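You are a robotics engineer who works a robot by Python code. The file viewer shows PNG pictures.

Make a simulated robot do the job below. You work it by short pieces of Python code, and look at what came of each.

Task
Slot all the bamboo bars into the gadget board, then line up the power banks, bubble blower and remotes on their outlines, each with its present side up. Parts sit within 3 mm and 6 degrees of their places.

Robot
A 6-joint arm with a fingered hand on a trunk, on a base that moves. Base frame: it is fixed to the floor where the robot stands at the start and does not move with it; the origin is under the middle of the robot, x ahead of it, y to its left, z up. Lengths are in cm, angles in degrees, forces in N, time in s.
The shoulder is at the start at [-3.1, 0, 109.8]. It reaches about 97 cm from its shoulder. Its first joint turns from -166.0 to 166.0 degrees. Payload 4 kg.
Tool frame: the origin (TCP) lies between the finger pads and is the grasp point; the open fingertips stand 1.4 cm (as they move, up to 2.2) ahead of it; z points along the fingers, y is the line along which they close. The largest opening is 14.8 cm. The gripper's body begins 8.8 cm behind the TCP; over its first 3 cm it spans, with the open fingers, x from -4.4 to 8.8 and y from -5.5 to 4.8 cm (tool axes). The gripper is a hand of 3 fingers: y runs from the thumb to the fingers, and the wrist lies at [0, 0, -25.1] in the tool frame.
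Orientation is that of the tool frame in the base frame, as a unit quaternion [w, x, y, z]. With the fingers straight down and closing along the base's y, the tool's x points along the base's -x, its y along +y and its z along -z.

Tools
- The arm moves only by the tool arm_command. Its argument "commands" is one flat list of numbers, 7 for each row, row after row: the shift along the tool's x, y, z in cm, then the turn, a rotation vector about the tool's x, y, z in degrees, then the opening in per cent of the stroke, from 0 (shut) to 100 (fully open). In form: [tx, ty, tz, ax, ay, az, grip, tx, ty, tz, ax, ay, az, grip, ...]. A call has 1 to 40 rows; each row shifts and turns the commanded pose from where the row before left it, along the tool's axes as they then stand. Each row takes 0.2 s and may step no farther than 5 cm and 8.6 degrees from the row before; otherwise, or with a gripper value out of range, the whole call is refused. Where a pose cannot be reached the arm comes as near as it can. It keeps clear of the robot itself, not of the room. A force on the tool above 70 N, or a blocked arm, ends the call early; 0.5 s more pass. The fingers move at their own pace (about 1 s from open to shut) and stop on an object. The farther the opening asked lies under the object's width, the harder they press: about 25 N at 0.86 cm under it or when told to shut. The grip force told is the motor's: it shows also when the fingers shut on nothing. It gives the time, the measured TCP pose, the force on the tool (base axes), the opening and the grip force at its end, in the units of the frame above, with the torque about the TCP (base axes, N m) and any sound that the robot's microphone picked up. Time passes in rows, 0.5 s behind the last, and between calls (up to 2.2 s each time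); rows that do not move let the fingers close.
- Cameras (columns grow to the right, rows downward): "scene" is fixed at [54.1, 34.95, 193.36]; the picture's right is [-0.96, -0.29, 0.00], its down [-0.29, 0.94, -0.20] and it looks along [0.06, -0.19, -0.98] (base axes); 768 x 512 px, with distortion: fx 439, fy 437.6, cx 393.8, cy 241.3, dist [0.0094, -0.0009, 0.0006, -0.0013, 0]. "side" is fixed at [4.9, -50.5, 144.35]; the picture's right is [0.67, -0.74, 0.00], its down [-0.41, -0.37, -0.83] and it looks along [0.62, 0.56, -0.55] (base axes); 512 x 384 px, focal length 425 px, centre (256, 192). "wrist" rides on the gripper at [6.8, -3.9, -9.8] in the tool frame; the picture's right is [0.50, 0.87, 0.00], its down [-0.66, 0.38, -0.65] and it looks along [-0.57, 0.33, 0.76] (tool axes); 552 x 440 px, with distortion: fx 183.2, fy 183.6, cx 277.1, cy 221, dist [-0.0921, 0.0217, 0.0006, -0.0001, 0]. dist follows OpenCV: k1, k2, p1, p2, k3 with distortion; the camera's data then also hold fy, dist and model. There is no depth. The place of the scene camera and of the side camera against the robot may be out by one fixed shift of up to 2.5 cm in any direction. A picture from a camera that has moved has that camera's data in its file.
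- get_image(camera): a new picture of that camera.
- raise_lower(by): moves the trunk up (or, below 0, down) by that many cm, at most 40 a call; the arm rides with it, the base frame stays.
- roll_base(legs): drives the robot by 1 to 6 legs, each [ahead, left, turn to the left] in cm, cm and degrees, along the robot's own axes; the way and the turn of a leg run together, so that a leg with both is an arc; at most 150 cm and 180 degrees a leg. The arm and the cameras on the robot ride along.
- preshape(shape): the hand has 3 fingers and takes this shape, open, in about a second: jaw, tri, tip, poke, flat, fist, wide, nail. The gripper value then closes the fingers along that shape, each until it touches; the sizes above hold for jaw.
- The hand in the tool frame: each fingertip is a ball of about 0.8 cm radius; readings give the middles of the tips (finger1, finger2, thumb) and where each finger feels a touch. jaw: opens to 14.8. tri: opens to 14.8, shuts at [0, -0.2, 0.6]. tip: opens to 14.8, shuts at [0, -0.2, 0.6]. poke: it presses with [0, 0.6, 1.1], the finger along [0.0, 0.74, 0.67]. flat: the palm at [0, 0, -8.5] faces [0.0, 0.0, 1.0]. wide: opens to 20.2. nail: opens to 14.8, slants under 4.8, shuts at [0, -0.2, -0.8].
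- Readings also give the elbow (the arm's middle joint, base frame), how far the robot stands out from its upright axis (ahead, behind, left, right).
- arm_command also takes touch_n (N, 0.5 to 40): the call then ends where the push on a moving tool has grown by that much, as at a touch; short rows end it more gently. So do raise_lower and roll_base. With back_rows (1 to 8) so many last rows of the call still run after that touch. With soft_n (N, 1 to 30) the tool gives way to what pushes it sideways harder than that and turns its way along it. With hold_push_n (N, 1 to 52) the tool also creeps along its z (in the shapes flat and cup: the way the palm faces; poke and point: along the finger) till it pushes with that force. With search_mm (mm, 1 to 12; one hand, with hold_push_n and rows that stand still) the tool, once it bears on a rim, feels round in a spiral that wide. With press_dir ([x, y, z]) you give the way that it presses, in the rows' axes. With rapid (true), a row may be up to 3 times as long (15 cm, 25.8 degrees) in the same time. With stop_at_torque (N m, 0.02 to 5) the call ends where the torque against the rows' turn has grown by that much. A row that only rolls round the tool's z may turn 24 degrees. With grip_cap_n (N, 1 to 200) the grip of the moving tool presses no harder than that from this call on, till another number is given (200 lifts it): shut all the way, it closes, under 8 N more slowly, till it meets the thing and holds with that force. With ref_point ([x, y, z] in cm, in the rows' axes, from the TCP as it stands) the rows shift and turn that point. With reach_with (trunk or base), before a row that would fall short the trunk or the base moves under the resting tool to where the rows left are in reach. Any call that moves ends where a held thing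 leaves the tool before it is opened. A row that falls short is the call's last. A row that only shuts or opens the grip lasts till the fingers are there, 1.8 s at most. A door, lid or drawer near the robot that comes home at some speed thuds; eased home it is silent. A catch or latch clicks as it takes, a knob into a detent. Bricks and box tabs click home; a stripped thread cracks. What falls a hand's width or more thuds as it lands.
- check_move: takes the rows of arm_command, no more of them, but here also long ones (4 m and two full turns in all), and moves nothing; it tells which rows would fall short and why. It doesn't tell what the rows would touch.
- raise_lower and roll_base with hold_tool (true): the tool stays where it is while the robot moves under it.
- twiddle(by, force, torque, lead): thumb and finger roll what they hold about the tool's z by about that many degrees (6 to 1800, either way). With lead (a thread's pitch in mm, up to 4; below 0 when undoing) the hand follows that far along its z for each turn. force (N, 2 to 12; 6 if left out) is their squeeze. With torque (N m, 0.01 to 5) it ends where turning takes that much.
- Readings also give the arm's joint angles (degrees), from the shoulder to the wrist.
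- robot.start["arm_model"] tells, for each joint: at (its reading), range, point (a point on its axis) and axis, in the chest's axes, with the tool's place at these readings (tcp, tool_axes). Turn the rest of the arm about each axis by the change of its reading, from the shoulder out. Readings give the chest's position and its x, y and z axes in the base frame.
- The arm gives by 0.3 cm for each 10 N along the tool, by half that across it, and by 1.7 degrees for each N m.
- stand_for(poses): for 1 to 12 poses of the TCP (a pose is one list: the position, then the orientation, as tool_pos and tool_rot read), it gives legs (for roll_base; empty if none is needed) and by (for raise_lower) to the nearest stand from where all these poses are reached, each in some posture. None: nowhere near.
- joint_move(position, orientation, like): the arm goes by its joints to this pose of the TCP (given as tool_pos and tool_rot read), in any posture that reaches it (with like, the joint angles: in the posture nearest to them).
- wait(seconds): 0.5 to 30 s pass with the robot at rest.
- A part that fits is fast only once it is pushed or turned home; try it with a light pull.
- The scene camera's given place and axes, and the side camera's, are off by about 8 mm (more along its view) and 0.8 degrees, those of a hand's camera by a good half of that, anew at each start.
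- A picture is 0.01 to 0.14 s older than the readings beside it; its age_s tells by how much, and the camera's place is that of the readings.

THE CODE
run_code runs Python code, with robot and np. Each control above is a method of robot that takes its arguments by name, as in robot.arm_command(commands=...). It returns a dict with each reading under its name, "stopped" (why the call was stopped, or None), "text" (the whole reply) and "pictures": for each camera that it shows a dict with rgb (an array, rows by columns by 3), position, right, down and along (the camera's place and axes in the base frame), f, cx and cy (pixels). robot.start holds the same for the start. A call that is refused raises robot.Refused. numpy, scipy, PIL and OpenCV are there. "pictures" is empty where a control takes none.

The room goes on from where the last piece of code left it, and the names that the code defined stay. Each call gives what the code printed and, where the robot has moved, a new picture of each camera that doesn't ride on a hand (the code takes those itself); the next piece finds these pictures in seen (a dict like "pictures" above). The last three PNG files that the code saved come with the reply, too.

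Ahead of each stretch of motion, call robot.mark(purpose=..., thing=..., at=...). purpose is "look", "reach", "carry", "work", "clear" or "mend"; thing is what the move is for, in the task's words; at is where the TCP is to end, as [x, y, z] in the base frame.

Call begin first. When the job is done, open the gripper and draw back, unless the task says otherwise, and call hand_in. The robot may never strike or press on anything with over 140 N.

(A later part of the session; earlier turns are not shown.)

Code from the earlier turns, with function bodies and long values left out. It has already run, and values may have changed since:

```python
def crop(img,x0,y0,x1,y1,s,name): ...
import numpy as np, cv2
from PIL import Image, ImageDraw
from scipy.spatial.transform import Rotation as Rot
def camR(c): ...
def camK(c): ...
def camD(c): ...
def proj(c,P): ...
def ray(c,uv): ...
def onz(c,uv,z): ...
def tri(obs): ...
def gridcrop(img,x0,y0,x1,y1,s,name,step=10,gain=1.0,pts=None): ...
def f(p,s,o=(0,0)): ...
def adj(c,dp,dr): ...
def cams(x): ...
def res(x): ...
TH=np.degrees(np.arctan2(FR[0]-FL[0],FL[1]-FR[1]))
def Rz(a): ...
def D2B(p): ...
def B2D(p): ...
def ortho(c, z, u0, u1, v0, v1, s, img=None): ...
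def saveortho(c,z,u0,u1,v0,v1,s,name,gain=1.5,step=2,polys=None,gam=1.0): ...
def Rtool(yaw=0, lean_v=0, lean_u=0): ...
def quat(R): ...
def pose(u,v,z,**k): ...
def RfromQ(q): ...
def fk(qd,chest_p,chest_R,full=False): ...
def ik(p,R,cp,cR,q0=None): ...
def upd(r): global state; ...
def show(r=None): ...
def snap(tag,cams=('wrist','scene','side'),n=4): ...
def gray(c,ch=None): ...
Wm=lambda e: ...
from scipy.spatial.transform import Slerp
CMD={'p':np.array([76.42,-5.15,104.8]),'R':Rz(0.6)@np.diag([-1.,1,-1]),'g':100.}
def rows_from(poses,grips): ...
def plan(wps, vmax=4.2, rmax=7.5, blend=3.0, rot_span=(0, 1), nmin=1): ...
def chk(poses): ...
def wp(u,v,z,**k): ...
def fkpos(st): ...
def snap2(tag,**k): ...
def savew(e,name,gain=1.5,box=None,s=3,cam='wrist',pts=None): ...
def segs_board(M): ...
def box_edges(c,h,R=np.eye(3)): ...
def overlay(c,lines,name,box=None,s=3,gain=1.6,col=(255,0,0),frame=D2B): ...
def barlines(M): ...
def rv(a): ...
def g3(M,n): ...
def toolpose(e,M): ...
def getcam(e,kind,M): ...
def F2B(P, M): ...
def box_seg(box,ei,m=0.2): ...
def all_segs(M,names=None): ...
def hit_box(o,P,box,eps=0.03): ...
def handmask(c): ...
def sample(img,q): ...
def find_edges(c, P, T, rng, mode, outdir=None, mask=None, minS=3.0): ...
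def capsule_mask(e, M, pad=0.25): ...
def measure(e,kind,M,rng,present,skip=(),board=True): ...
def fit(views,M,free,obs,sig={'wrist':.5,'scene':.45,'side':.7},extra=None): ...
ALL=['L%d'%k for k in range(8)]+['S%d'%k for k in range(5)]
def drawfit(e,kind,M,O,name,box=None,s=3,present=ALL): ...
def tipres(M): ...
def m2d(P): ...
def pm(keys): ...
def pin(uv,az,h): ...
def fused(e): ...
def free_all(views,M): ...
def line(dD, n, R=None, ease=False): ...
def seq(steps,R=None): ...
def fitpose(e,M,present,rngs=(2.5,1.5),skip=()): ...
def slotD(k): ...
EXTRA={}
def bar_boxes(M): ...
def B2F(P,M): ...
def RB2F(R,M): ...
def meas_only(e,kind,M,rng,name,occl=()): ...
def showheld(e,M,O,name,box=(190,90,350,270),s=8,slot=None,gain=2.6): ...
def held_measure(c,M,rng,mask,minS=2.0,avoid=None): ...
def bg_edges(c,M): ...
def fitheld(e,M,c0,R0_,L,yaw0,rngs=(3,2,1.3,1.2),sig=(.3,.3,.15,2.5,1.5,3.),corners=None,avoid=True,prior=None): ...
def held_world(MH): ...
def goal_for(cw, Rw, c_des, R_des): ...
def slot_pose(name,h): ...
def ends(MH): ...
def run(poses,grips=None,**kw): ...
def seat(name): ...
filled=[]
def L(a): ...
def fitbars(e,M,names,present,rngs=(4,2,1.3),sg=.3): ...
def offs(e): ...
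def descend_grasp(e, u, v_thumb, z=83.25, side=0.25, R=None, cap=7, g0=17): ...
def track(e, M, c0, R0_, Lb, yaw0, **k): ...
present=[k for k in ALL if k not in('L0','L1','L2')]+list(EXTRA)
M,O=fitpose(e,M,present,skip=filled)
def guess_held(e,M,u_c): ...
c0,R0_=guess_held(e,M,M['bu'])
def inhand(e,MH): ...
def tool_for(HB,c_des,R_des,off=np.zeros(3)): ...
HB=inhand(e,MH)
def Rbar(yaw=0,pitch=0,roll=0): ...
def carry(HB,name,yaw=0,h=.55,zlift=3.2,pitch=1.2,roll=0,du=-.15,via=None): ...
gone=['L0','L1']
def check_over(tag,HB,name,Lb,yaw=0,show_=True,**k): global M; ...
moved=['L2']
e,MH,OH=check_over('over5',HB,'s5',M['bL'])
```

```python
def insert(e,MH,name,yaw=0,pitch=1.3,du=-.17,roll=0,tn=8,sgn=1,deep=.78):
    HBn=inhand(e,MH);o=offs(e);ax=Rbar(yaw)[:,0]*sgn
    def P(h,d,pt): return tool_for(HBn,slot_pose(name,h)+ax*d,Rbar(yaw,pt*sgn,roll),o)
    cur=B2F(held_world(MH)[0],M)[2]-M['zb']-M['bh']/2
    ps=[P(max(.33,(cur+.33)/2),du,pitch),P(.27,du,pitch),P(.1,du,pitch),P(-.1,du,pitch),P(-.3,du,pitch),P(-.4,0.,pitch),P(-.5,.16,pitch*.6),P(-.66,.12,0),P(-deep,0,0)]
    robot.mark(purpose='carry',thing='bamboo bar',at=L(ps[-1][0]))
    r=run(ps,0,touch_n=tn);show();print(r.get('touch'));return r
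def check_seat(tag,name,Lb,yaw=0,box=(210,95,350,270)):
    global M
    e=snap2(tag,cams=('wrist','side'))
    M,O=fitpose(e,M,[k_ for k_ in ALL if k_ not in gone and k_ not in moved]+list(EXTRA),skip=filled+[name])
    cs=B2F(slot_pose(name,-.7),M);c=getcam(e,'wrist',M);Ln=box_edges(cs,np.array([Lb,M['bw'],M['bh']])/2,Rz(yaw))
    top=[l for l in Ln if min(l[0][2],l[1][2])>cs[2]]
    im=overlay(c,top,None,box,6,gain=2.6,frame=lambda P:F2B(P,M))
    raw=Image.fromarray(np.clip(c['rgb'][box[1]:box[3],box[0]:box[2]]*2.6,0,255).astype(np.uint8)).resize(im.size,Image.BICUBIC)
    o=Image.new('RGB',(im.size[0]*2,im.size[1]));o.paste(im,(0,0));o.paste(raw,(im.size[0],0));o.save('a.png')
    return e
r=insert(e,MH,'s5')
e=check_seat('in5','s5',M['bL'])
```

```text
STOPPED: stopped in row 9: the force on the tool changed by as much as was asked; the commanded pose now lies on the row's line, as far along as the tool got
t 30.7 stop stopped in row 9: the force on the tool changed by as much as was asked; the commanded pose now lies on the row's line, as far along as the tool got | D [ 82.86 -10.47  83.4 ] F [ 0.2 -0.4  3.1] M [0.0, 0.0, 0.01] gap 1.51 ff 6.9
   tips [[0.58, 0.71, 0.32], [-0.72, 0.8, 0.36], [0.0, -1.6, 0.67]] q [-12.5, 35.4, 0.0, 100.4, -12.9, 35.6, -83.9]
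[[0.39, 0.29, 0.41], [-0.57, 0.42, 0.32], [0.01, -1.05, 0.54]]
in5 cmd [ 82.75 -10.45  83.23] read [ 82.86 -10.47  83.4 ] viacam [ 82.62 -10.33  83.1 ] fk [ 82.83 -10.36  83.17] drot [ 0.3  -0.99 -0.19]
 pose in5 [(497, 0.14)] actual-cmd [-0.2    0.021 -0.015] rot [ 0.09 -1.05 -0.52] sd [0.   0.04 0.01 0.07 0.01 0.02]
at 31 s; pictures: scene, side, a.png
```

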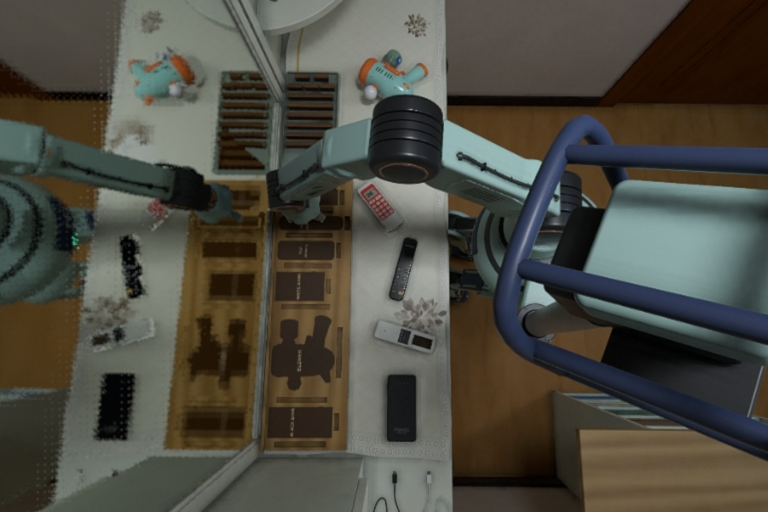

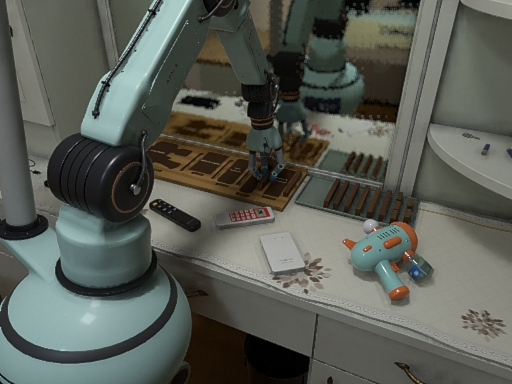

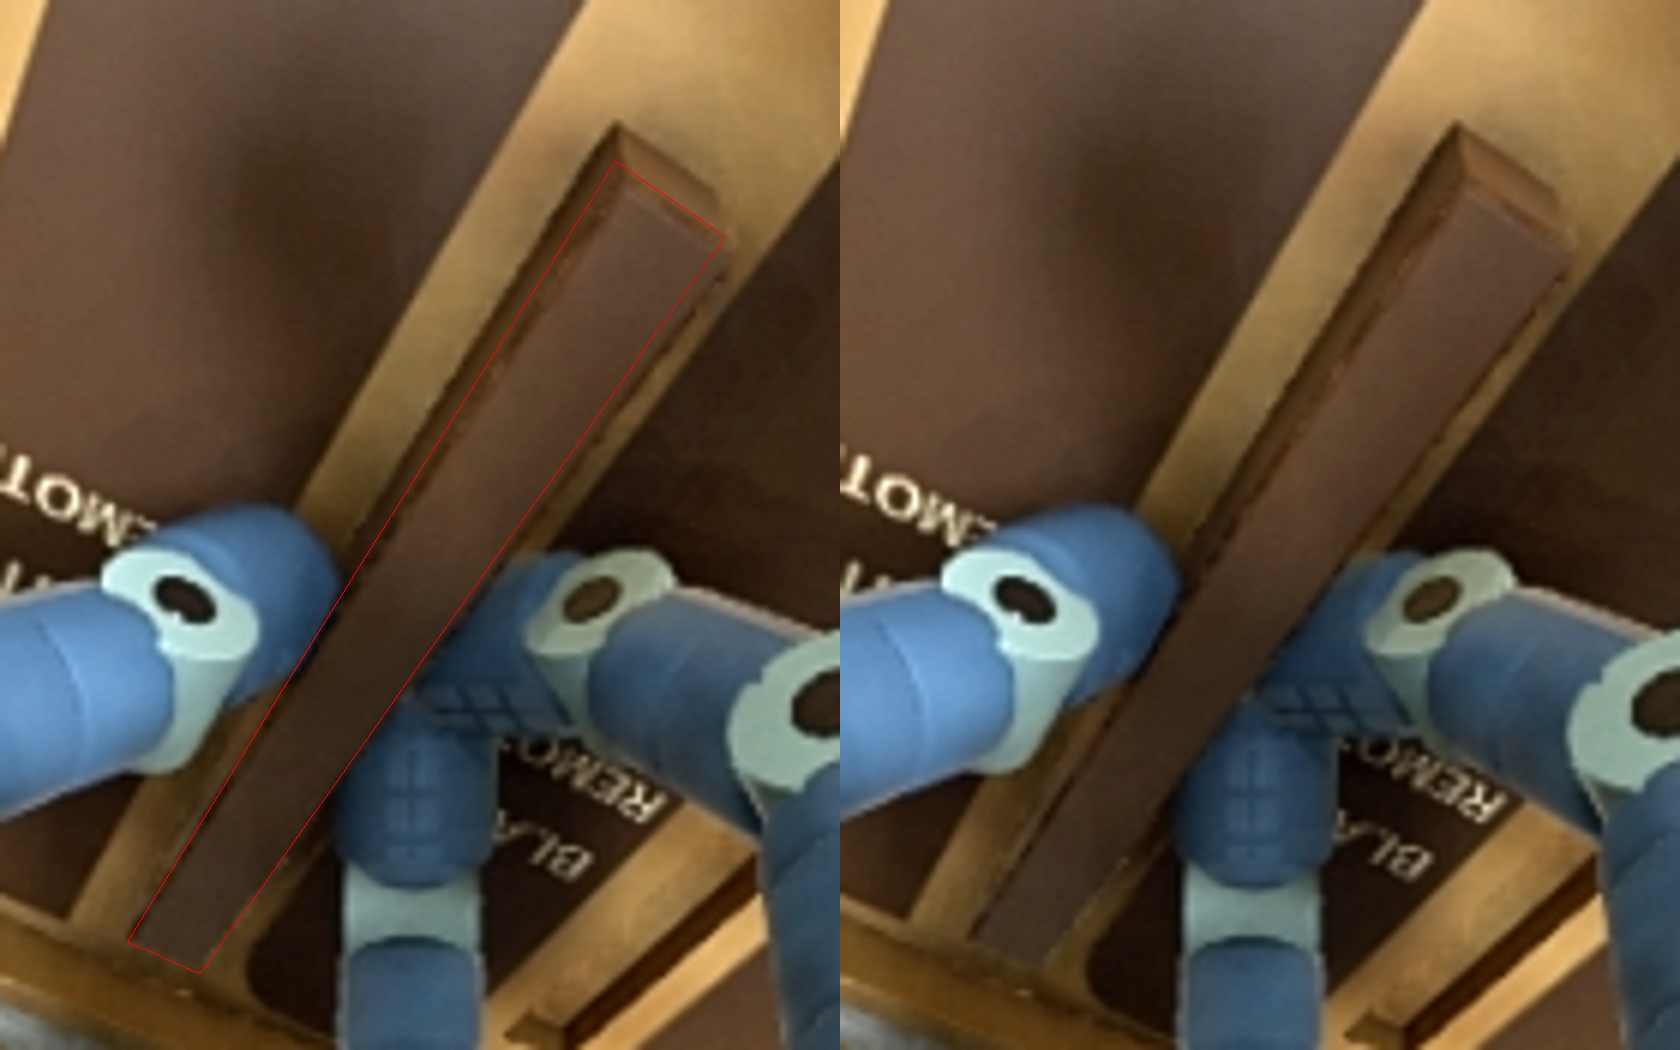

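```python
import re
def run(poses,grips=None,**kw):
    if grips is None: grips=CMD['g']
    if np.isscalar(grips): grips=[grips]*len(poses)
    P=[CMD['p'].copy()]+[p for p,R in poses];Rs=[CMD['R'].copy()]+[R for p,R in poses]
    r=upd(robot.arm_command(commands=rows_from(poses,grips),**kw))
    CMD['p'],CMD['R'],CMD['g']=poses[-1][0].copy(),poses[-1][1].copy(),grips[-1]
    if r['stopped']:
        print('STOPPED:',r['stopped'][:90]);m=np.array(r['tool_pos']);k=re.search(r'row (\d+)',r['stopped'])
        if k:
            i=min(int(k.group(1))-1,len(poses)-1);d=P[i+1]-P[i];t=(m-P[i])@d/max(d@d,1e-9) if d@d>1e-6 else 0
            CMD['p']=P[i]+min(t,1)*d;CMD['R']=Slerp([0,1],Rot.from_matrix([Rs[i],Rs[i+1]]))(np.clip(t,0,1)).as_matrix();CMD['g']=grips[i]
    return r
def resync(e):
    # take the tool pose seen in the picture as the commanded one
    pa,Ra=toolpose(e,M);CMD['p'],CMD['R']=pa.copy(),Ra.copy()
resync(e)
MH,OH=track(e,M,np.array([M['su'],M['sv5'],M['zb']+M['bh']/2-.35]),rv([0,3.2,0]),M['bL'],0,sig=(.2,.1,.1,3,1,1),rngs=(2,1.3,1.0),dys=(0,-.7,.7),avoid=False)
ends(MH);print('slot ends',M['su']-M['sL']/2,M['su']+M['sL']/2,M['sv5'],M['zb'])
showheld(e,MH,OH,'a.png',s=6,box=(210,95,350,270))
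c=getcam(e,'wrist',M);overlay(c,[(s[1],s[2]) for s in segs_board(M) if s[0][:2]=='s5'],'b.png',(290,105,345,160),18,gain=2.6,frame=lambda P:F2B(P,M))
```

```text
score 84 held [(101, 0.24)] c [ 82.52  -10.942  82.509] roll,pitch,yaw [ 0.47  3.24 -0.03] sd [0.01 0.01 0.05 0.62 0.34 0.14] [('H.0', 26), ('H.1', 25), ('H.3', 27), ('H.4', 6), ('H.5', 6), ('H.7', 3), ('H.8', 1), ('H.9', 2), ('H.10', 5)]
  bottom ends [array([ 76.514, -10.931,  81.815]), array([ 88.41 , -10.936,  81.141])]
slot ends 76.53915847571596 88.57357214639077 -10.90231670034272 81.79060866456759
at 31 s; pictures: a.png, b.png
```

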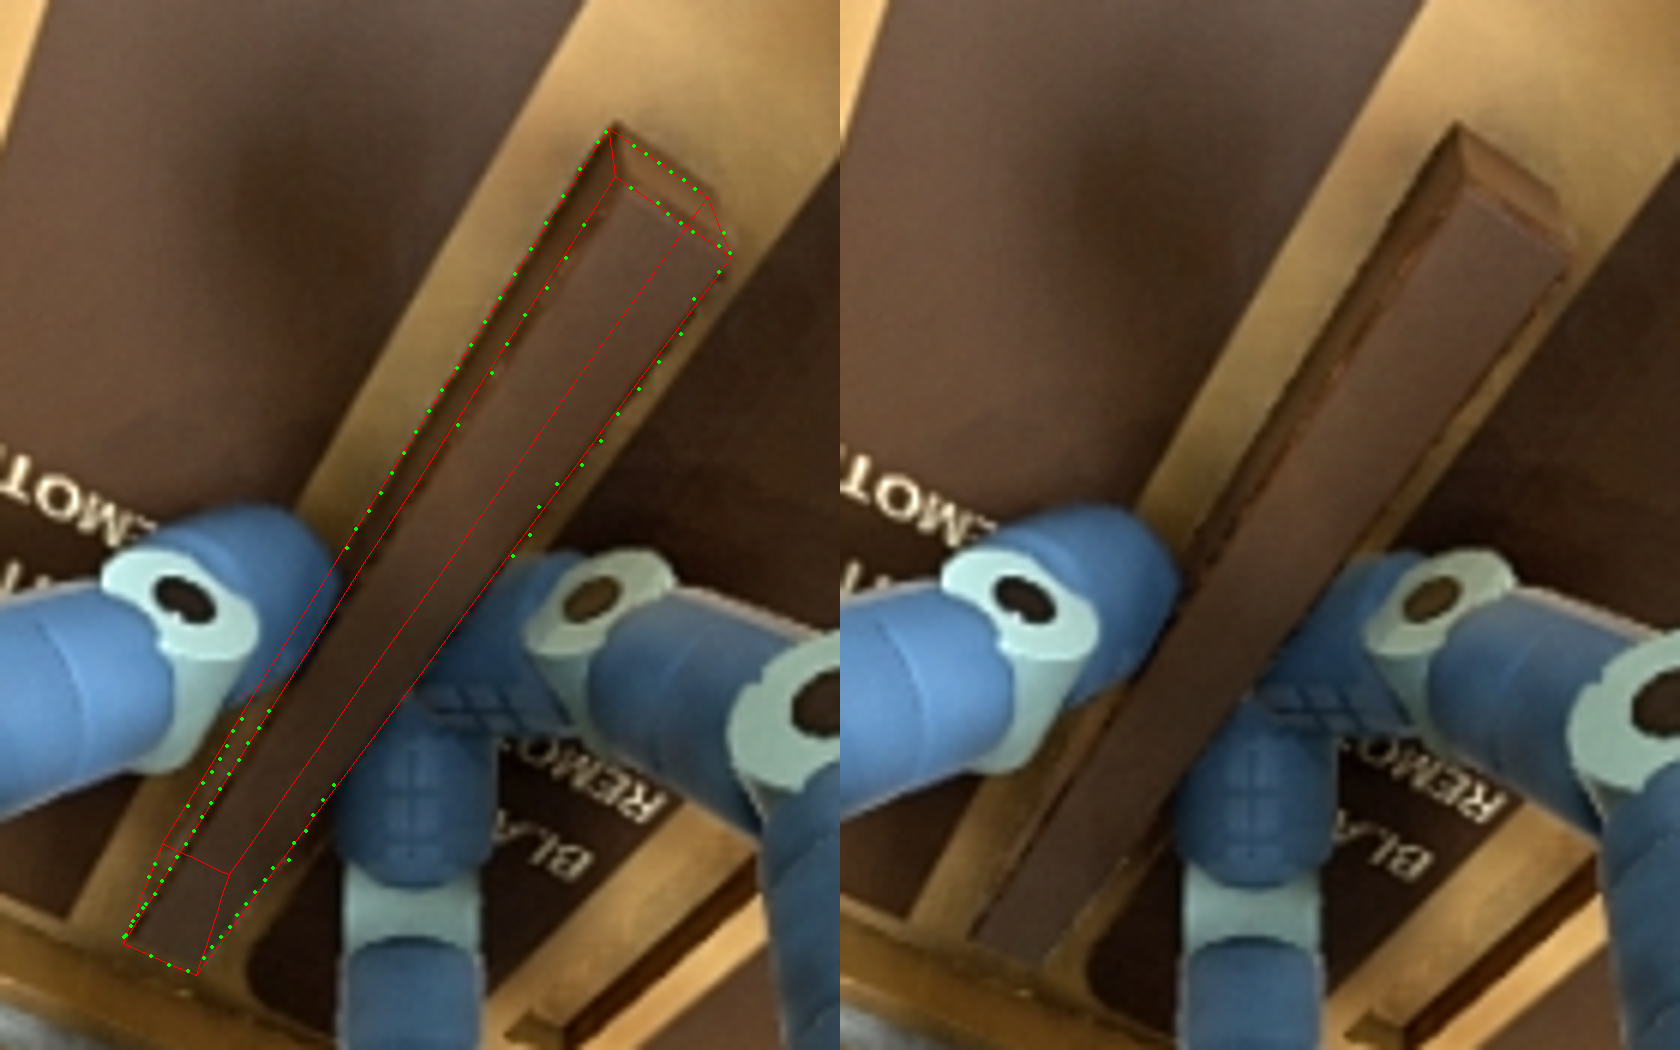

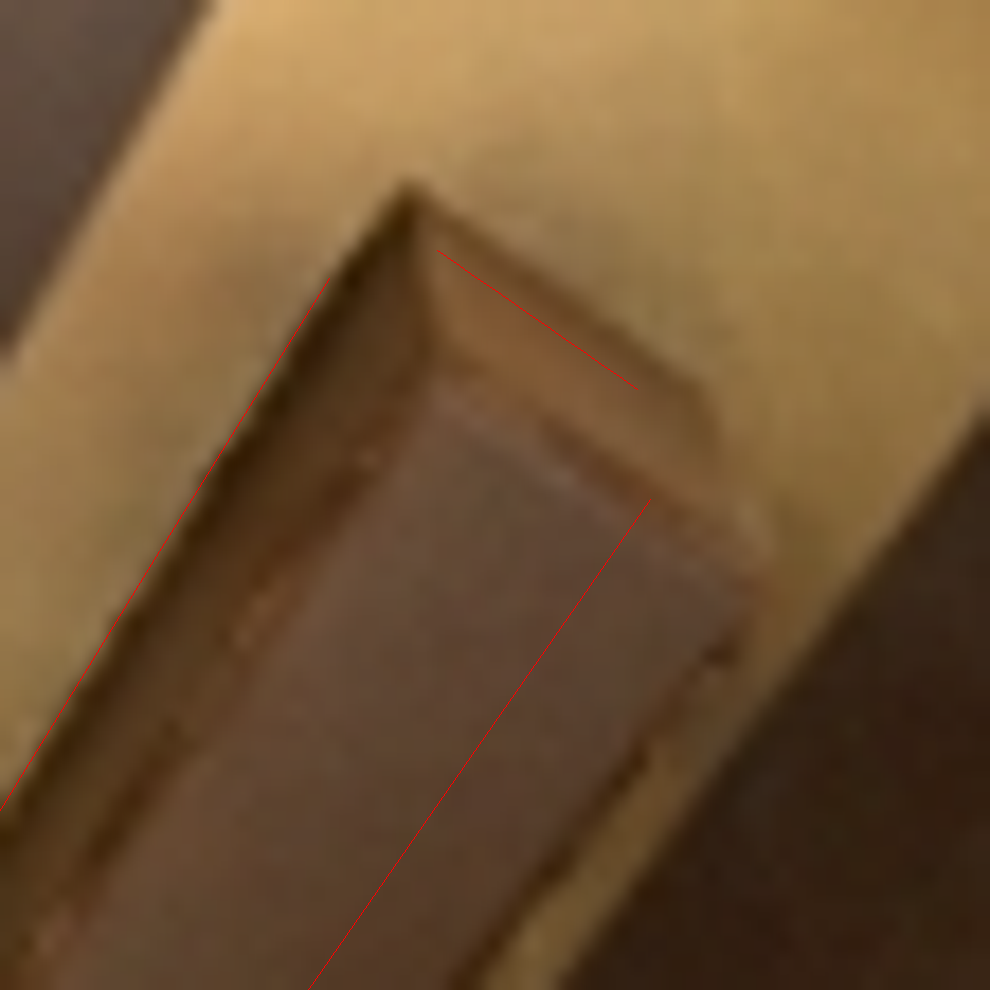

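```python
ps=seq([(.18,.02,.03),(.14,0,-.05),(0,0,-.12),(-.1,0,-.15),(-.05,0,-.05)])
r=run(ps,0,touch_n=8);show();print(r.get('touch'))
e=check_seat('in5b','s5',M['bL'])
```

```text
STOPPED: stopped in row 5: the force on the tool changed by as much as was asked; the commanded pos
t 32.4 stop stopped in row 5: the force on the tool changed by as much as was asked; the commanded pose now lies on the row's line, as far along as the tool got | D [ 83.15 -10.26  83.19] F [-2.5 -0.6  4.7] M [-0.1, 0.0, -0.01] gap 1.46 ff 6.6
   tips [[0.58, 0.71, 0.32], [-0.72, 0.8, 0.36], [0.0, -1.6, 0.67]] q [-12.7, 35.7, 0.0, 99.8, -13.3, 35.9, -83.3]
[[0.38, 0.35, 0.46], [-0.49, 0.29, 0.36], [-0.01, -1.29, 0.95]]
in5b cmd [ 83.09 -10.41  83.25] read [ 83.15 -10.26  83.19] viacam [ 82.88 -10.33  83.19] fk [ 83.12 -10.31  83.17] drot [-0.28 -0.27  0.22]
 pose in5b [(342, 0.14)] actual-cmd [-0.303  0.038 -0.072] rot [-0.32 -0.11  0.04] sd [0.01 0.04 0.01 0.08 0.01 0.05]
at 32 s; pictures: scene, side, a.png
```

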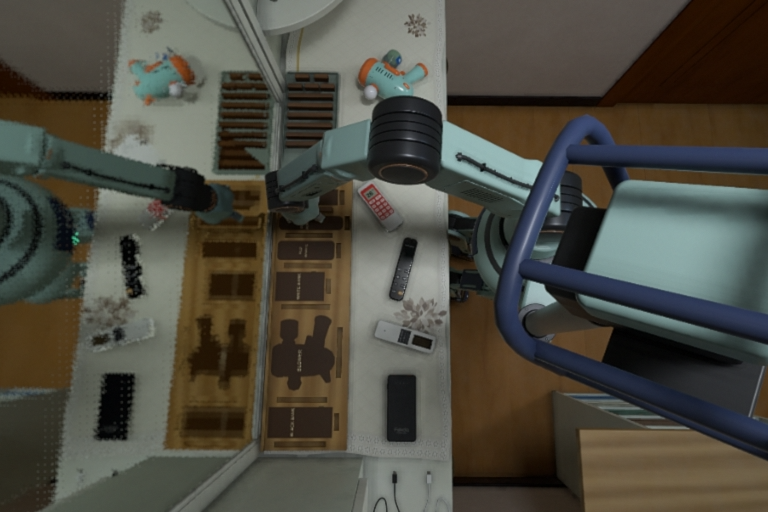

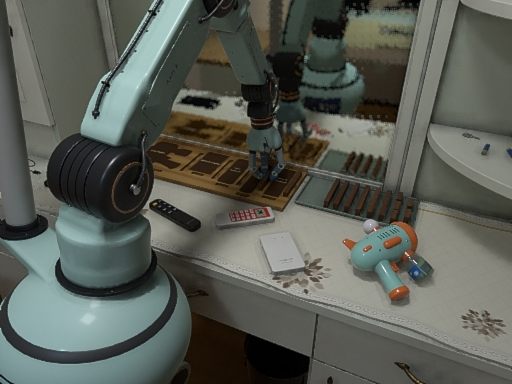

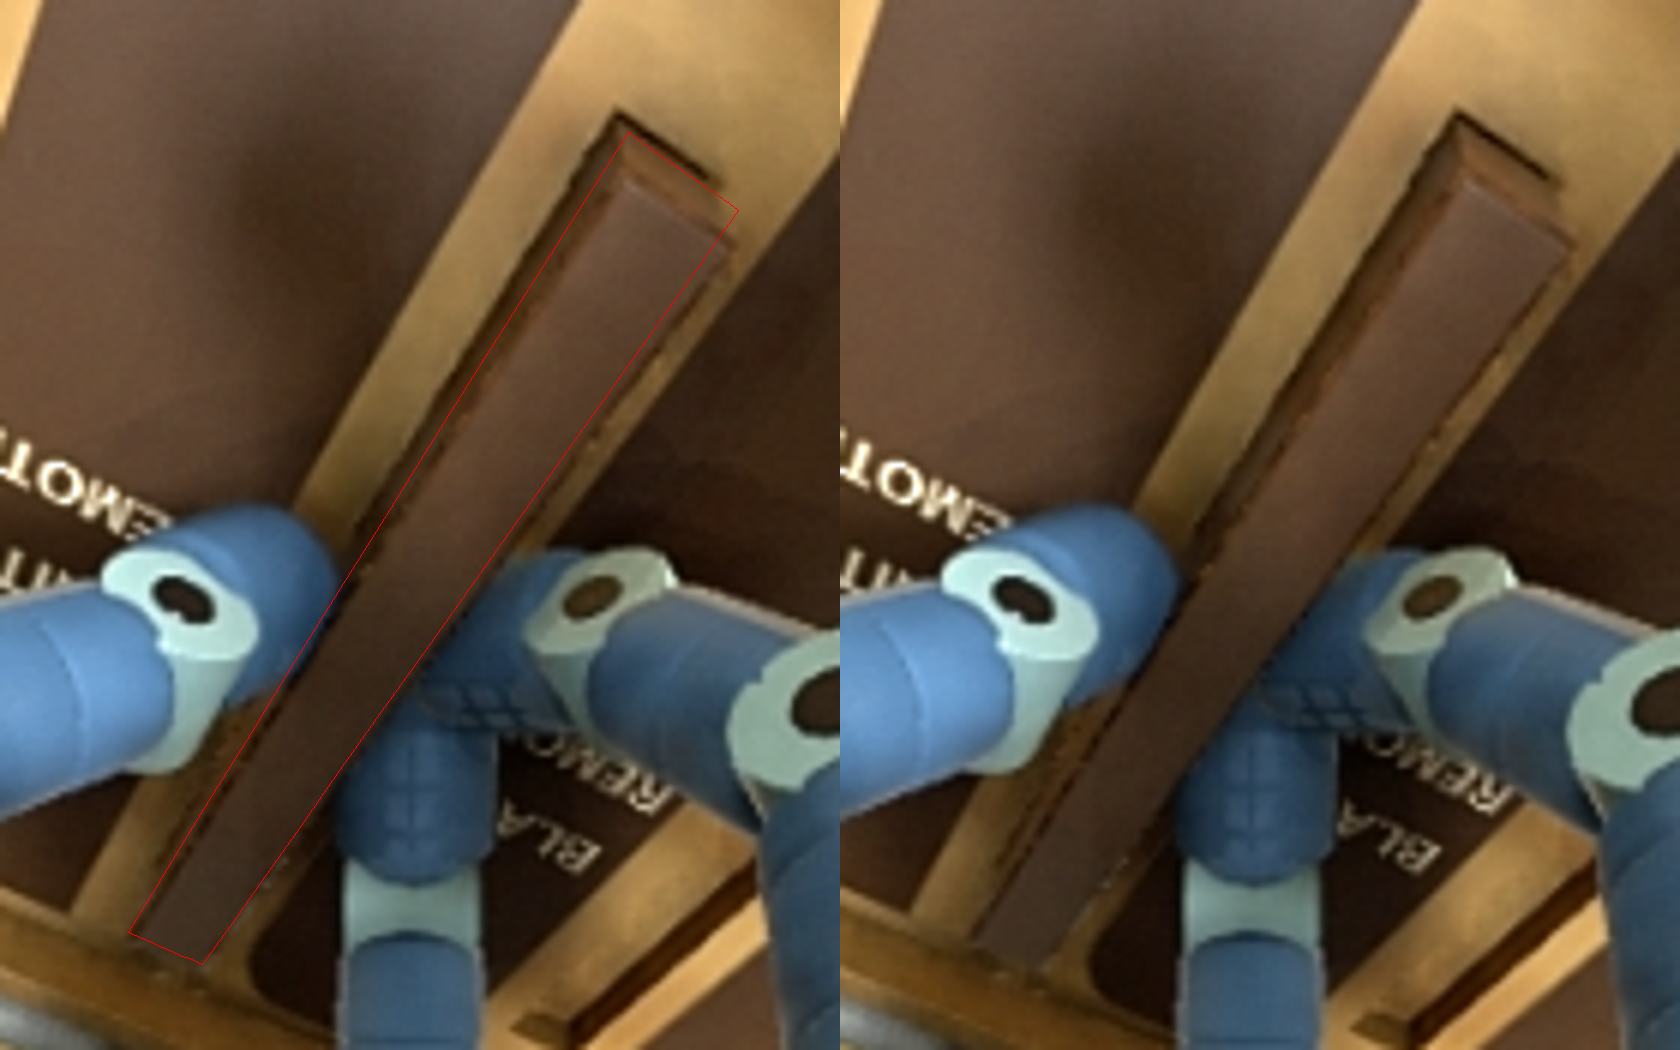

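```python
M,O=fitpose(e,M,[k_ for k_ in ALL if k_ not in gone and k_ not in moved]+list(EXTRA),skip=filled+['s5'],rngs=(5,3,1.5))
drawfit(e,'wrist',M,O,'b.png')
MH,OH=track(e,M,np.array([M['su']+.1,M['sv5'],M['zb']+M['bh']/2-.4]),rv([0,2.5,0]),M['bL'],0,sig=(.2,.1,.2,3,2,1),rngs=(2,1.3,1.0),dys=(0,-.7,.7),avoid=False)
ends(MH);print('slot ends',M['su']-M['sL']/2,M['su']+M['sL']/2,M['sv5'],M['zb'])
showheld(e,MH,OH,'a.png',s=6,box=(210,95,350,270))
savew(e,'c.png',2.8,(245,150,305,200),18,'side')
```

```text
pose in5b [(504, 0.13)] actual-cmd [-0.34   0.025 -0.073] rot [-0.29 -0.14 -0.07] sd [0.   0.04 0.01 0.07 0.01 0.02]
score 104 held [(108, 0.18)] c [ 82.621 -10.911  82.475] roll,pitch,yaw [-0.51  2.37 -0.11] sd [0.01 0.01 0.05 0.59 0.35 0.13] [('H.0', 27), ('H.1', 26), ('H.3', 28), ('H.4', 7), ('H.5', 6), ('H.7', 4), ('H.8', 2), ('H.9', 2), ('H.10', 6)]
  bottom ends [array([ 76.626, -10.908,  81.689]), array([ 88.531, -10.933,  81.197])]
slot ends 76.53915847571596 88.57357214639077 -10.90231670034272 81.79060866456759
at 32 s; pictures: b.png, a.png, c.png
```

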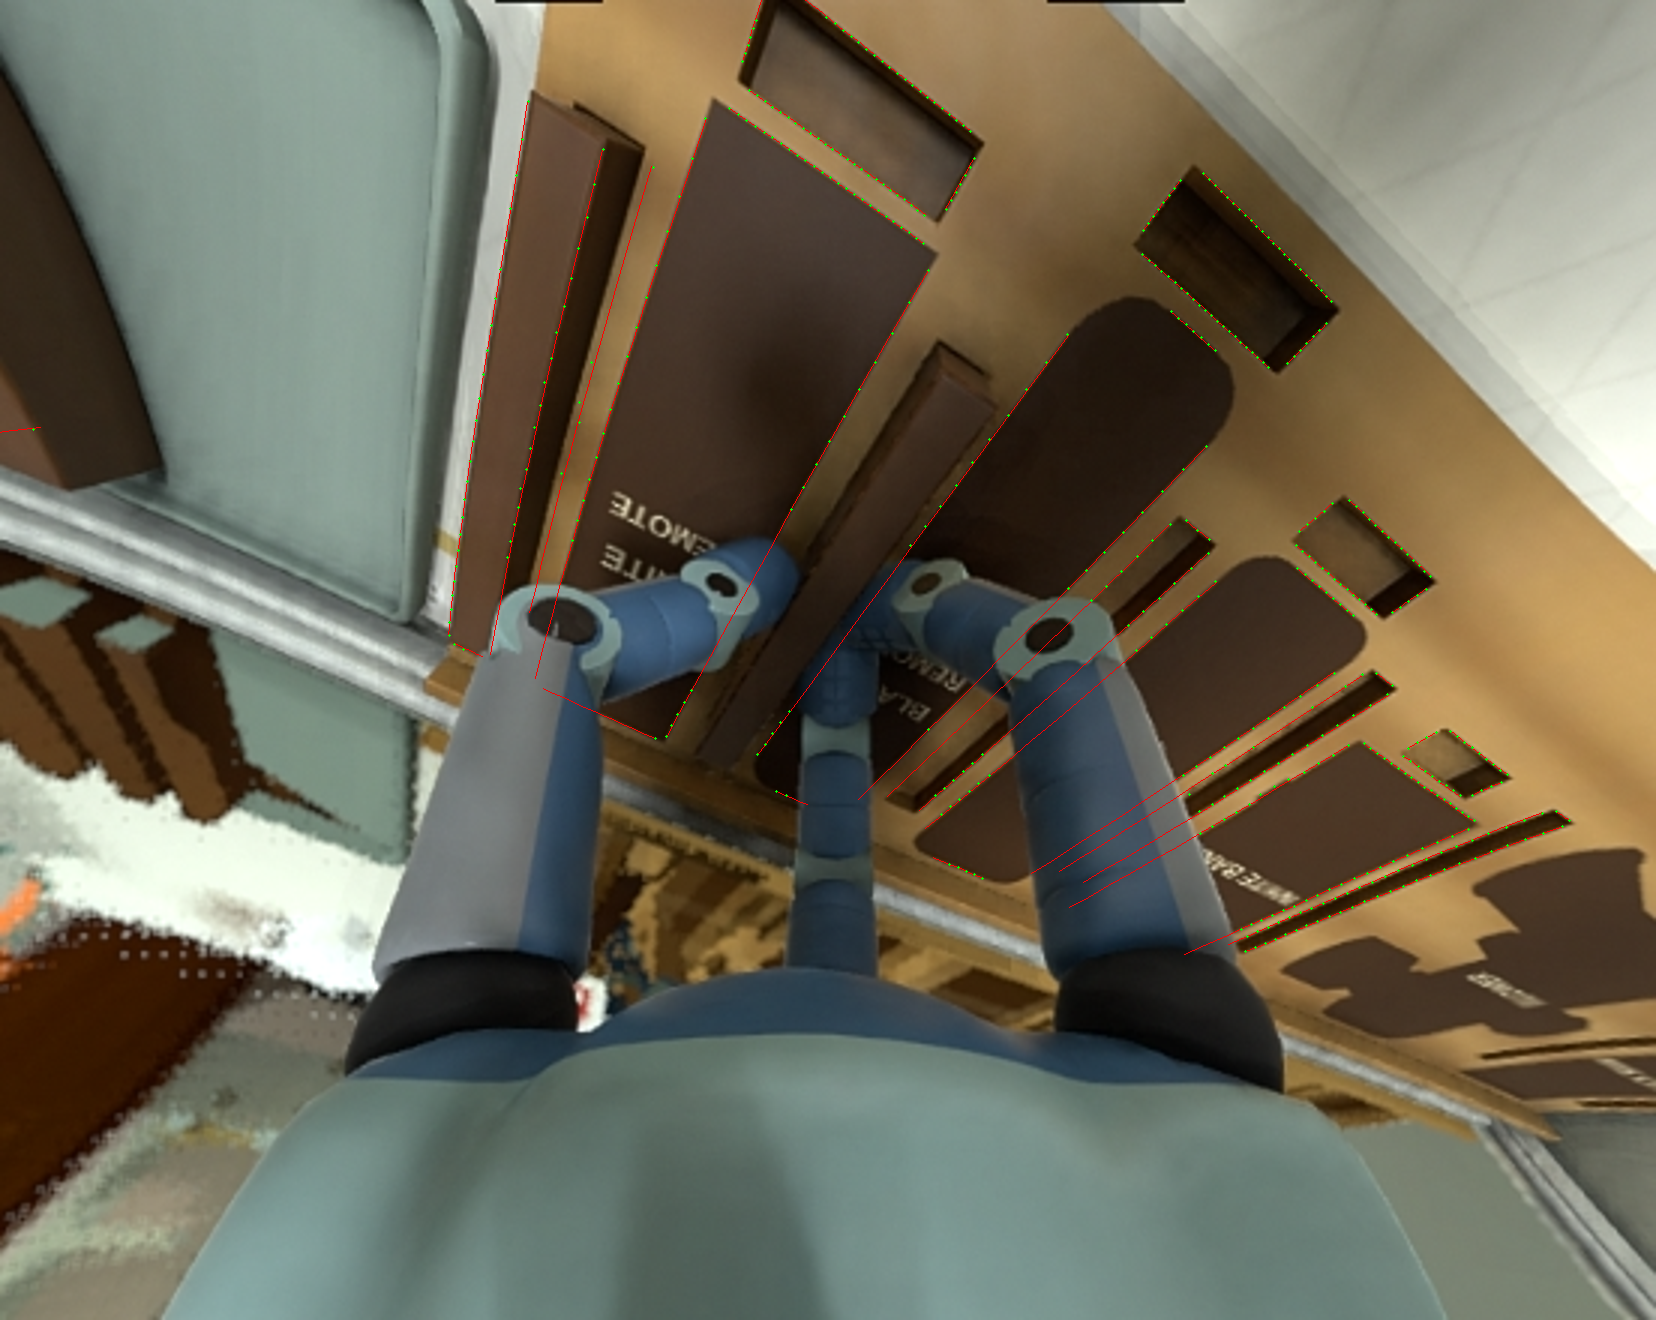

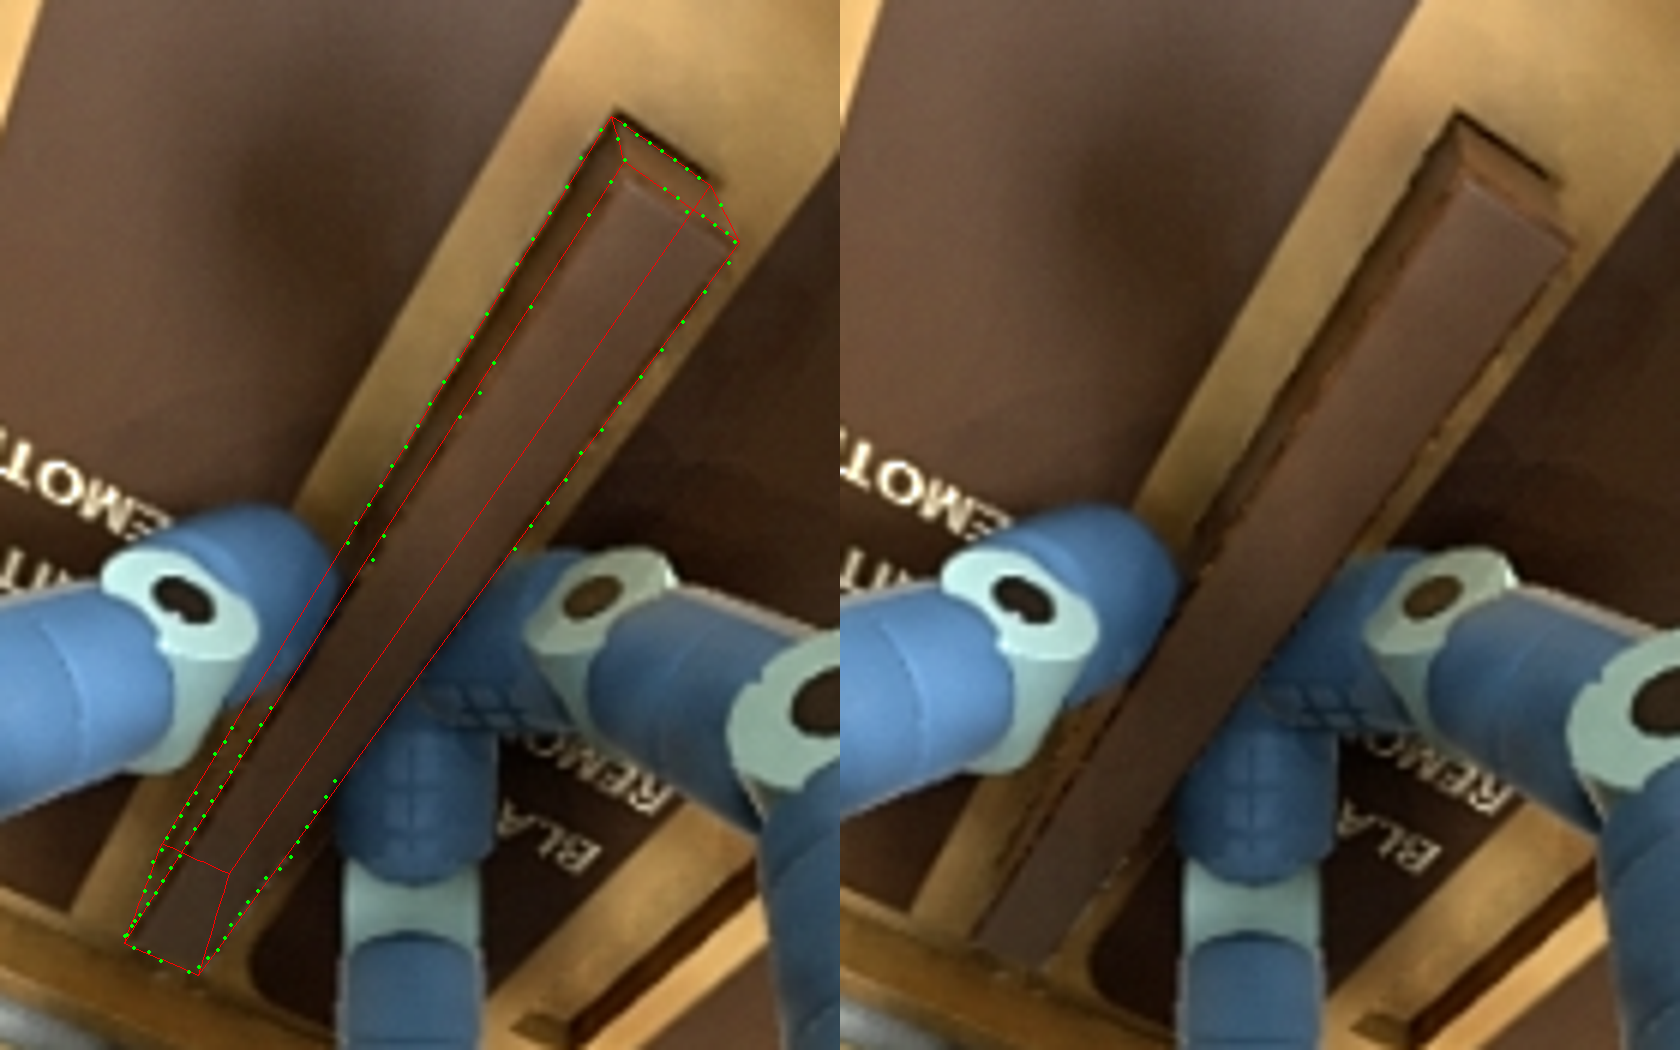

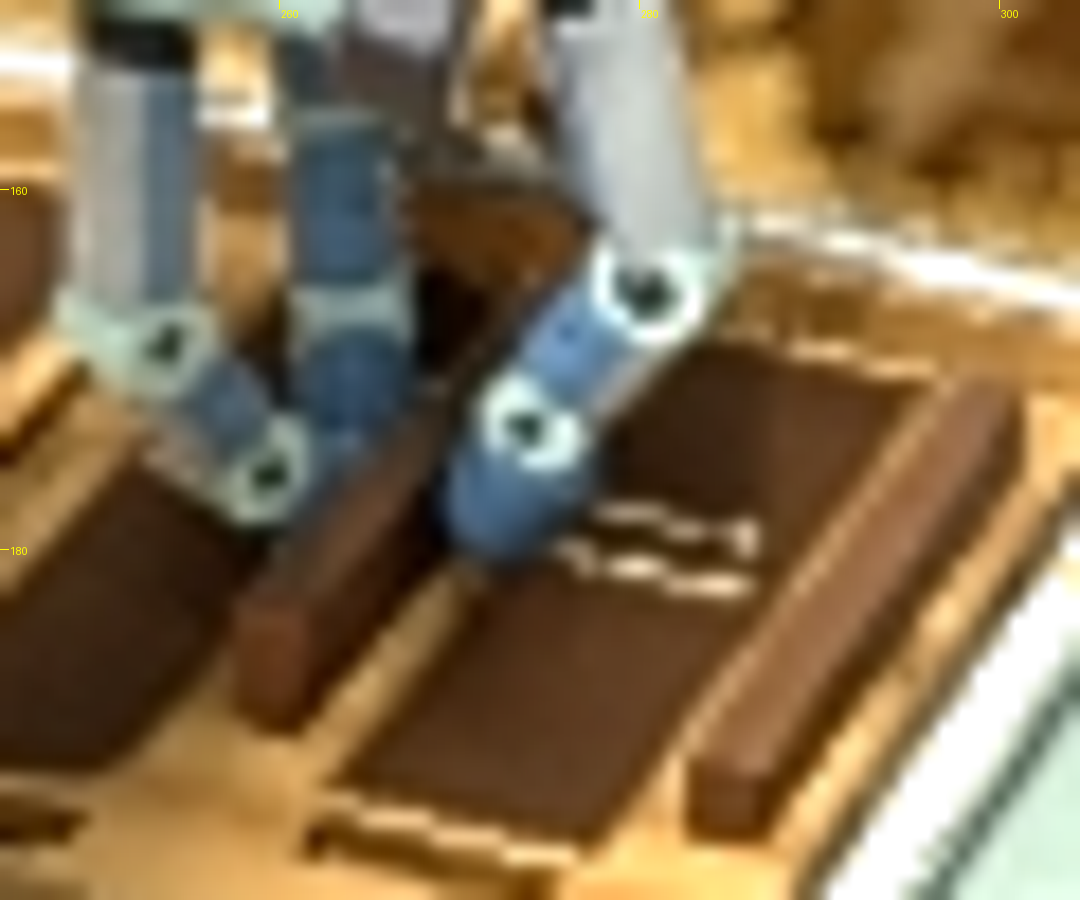

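```python
robot.mark(purpose='clear',thing='bamboo bar',at=L(CMD['p']+[0,0,2.5]))
r=run([(CMD['p']+[0,0,.08],CMD['R'])],17);show()
e=check_seat('rel5','s5',M['bL'])
savew(e,'c.png',2.8,(245,150,305,200),18,'side')
```

```text
t 34.5 stop None | D [ 83.33 -10.36  83.43] F [ 0.9 -0.2  8.3] M [0.1, 0.04, 0.02] gap 2.63 ff 0.0
   tips [[1.86, 0.84, 0.51], [-1.74, 0.84, 0.5], [0.01, -2.0, 0.57]] q [-12.6, 35.6, 0.0, 99.5, -12.8, 36.1, -83.8]
rel5 cmd [ 83.09 -10.41  83.33] read [ 83.33 -10.36  83.43] viacam [ 83.2  -10.36  83.55] fk [ 83.29 -10.33  83.39] drot [ 0.08 -0.33  0.22]
 pose rel5 [(385, 0.14)] actual-cmd [-0.115  0.016  0.094] rot [-0.07 -0.33  0.  ] sd [0.01 0.04 0.01 0.07 0.01 0.04]
at 35 s; pictures: scene, side, a.png, c.png
```

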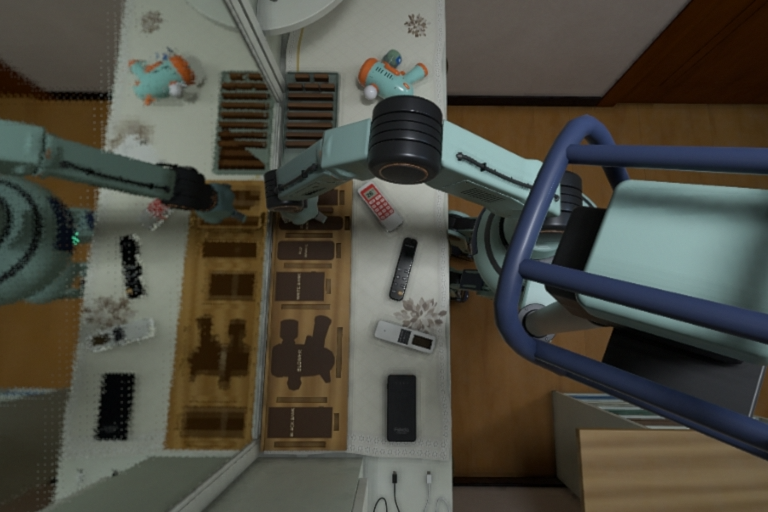

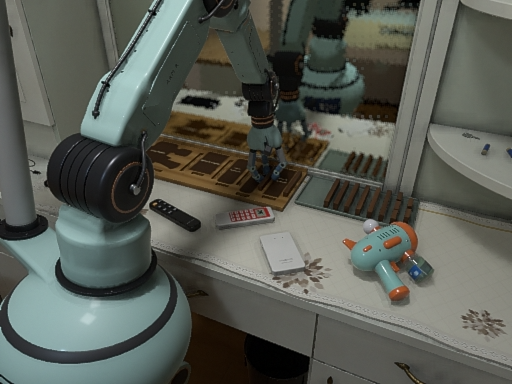

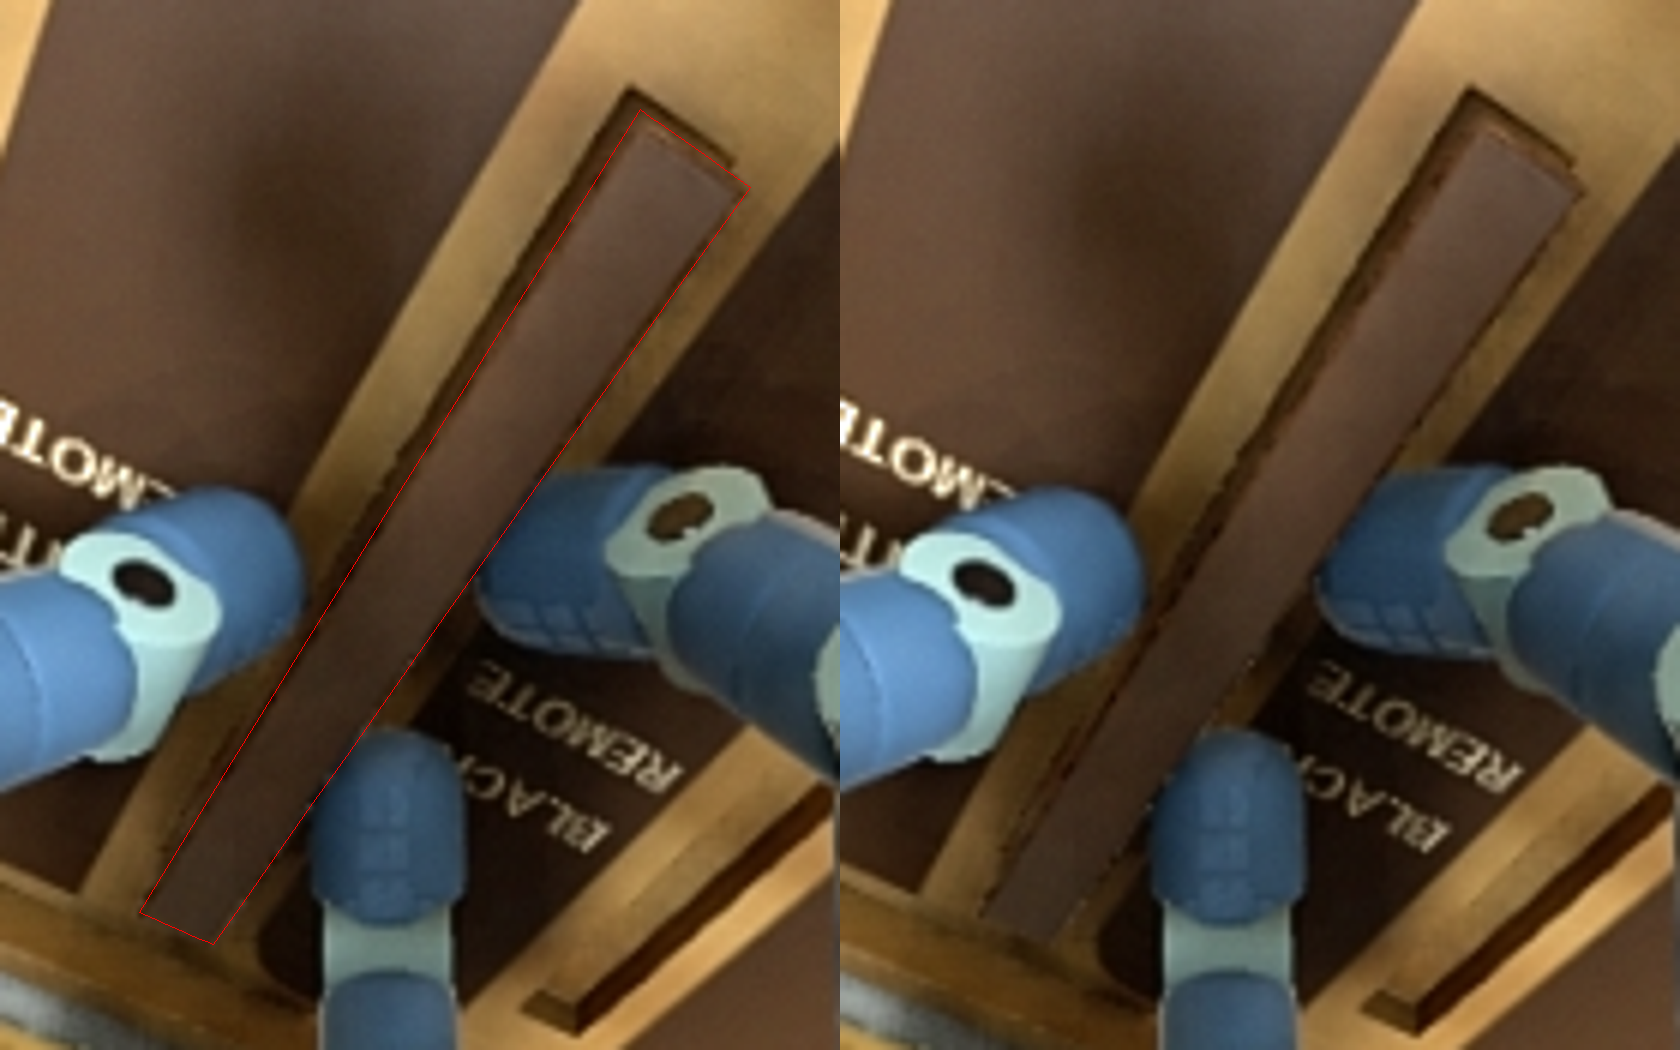

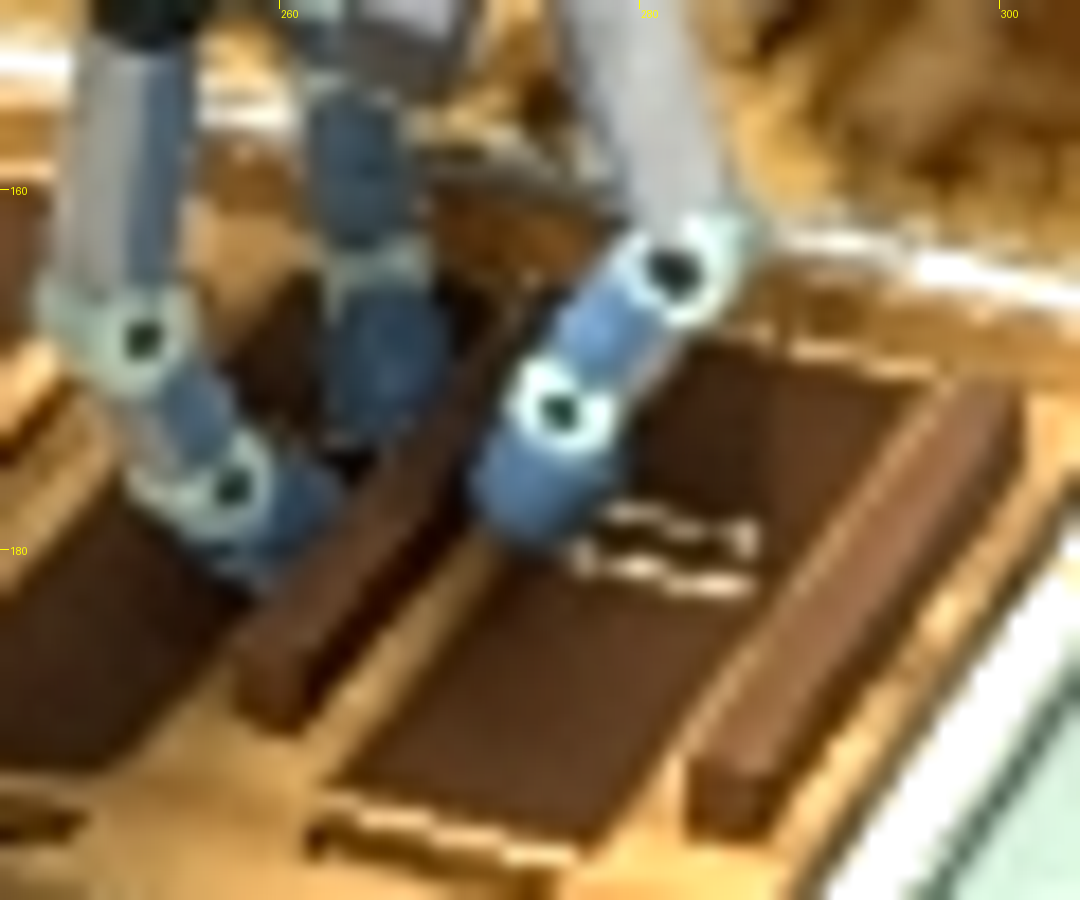

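```python
seat('s5')
def goto_bar(tag,n,nb,zl=2.6,lean=0,via=None,g=17):
    global M
    b=m2d(bar_boxes(M)[n][0]);c0=B2D(CMD['p']);yw=M['yaw']+M['tyaw']
    ps=plan([(D2B(c0+[0,0,zl]),CMD['R'])]+(via or [])+[wp(b[0]-.05,b[1]+.55,86.3,yaw=yw,lean_v=lean),wp(b[0]-.05,b[1]+.55,84.9,yaw=yw,lean_v=lean)],blend=1.8);ps+=[ps[-1]];print(len(ps),chk(ps))
    robot.mark(purpose='reach',thing='bamboo bar',at=L(D2B([b[0],b[1]+.6,83.4])))
    r=run(ps,g);show()
    e=snap2(tag,cams=('wrist','side'))
    pres=[k for k in ALL if k not in gone and k not in [n]+nb]+list(EXTRA)
    M,O=fitpose(e,M,pres,skip=filled,rngs=(3.5,2,1.4))
    M,O2=fitbars(e,M,[n]+nb,pres)
    drawfit(e,'wrist',M,O+O2,'a.png',(60,20,500,300),3)
    return e
M['bdv2']=-.12
e=goto_bar('hov3','L2',['L3'])
```

```text
9 every row is in reach
t 36.8 stop None | D [ 84.37 -28.03  84.72] F [-0.8 -0.2 -0.3] M [0.01, -0.04, 0.03] gap 2.42 ff 0.1
   tips [[1.79, 1.16, 0.6], [-1.75, 0.97, 0.58], [0.01, -2.0, 0.57]] q [7.6, 40.7, 0.0, 84.9, 1.7, 45.4, -115.5]
hov3 cmd [ 84.03 -28.26  84.9 ] read [ 84.37 -28.03  84.72] viacam [ 84.23 -28.1   84.56] fk [ 84.36 -27.96  84.67] drot [ 0.15 -0.21  0.43]
 pose hov3 [(703, 0.22)] actual-cmd [ 0.21   0.202 -0.173] rot [-0.06  0.07  0.63] sd [0.01 0.03 0.01 0.05 0.01 0.01]
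 bars [(79, 0.34)] {'bdu2': (-0.07, 0.04), 'bdv2': (-0.27, 0.01), 'bdy2': (0.66, 0.16), 'bdu3': (0.0, 0.3), 'bdv3': (0.07, 0.02), 'bdy3': (0.21, 0.38)}
at 37 s; pictures: scene, side, a.png
```

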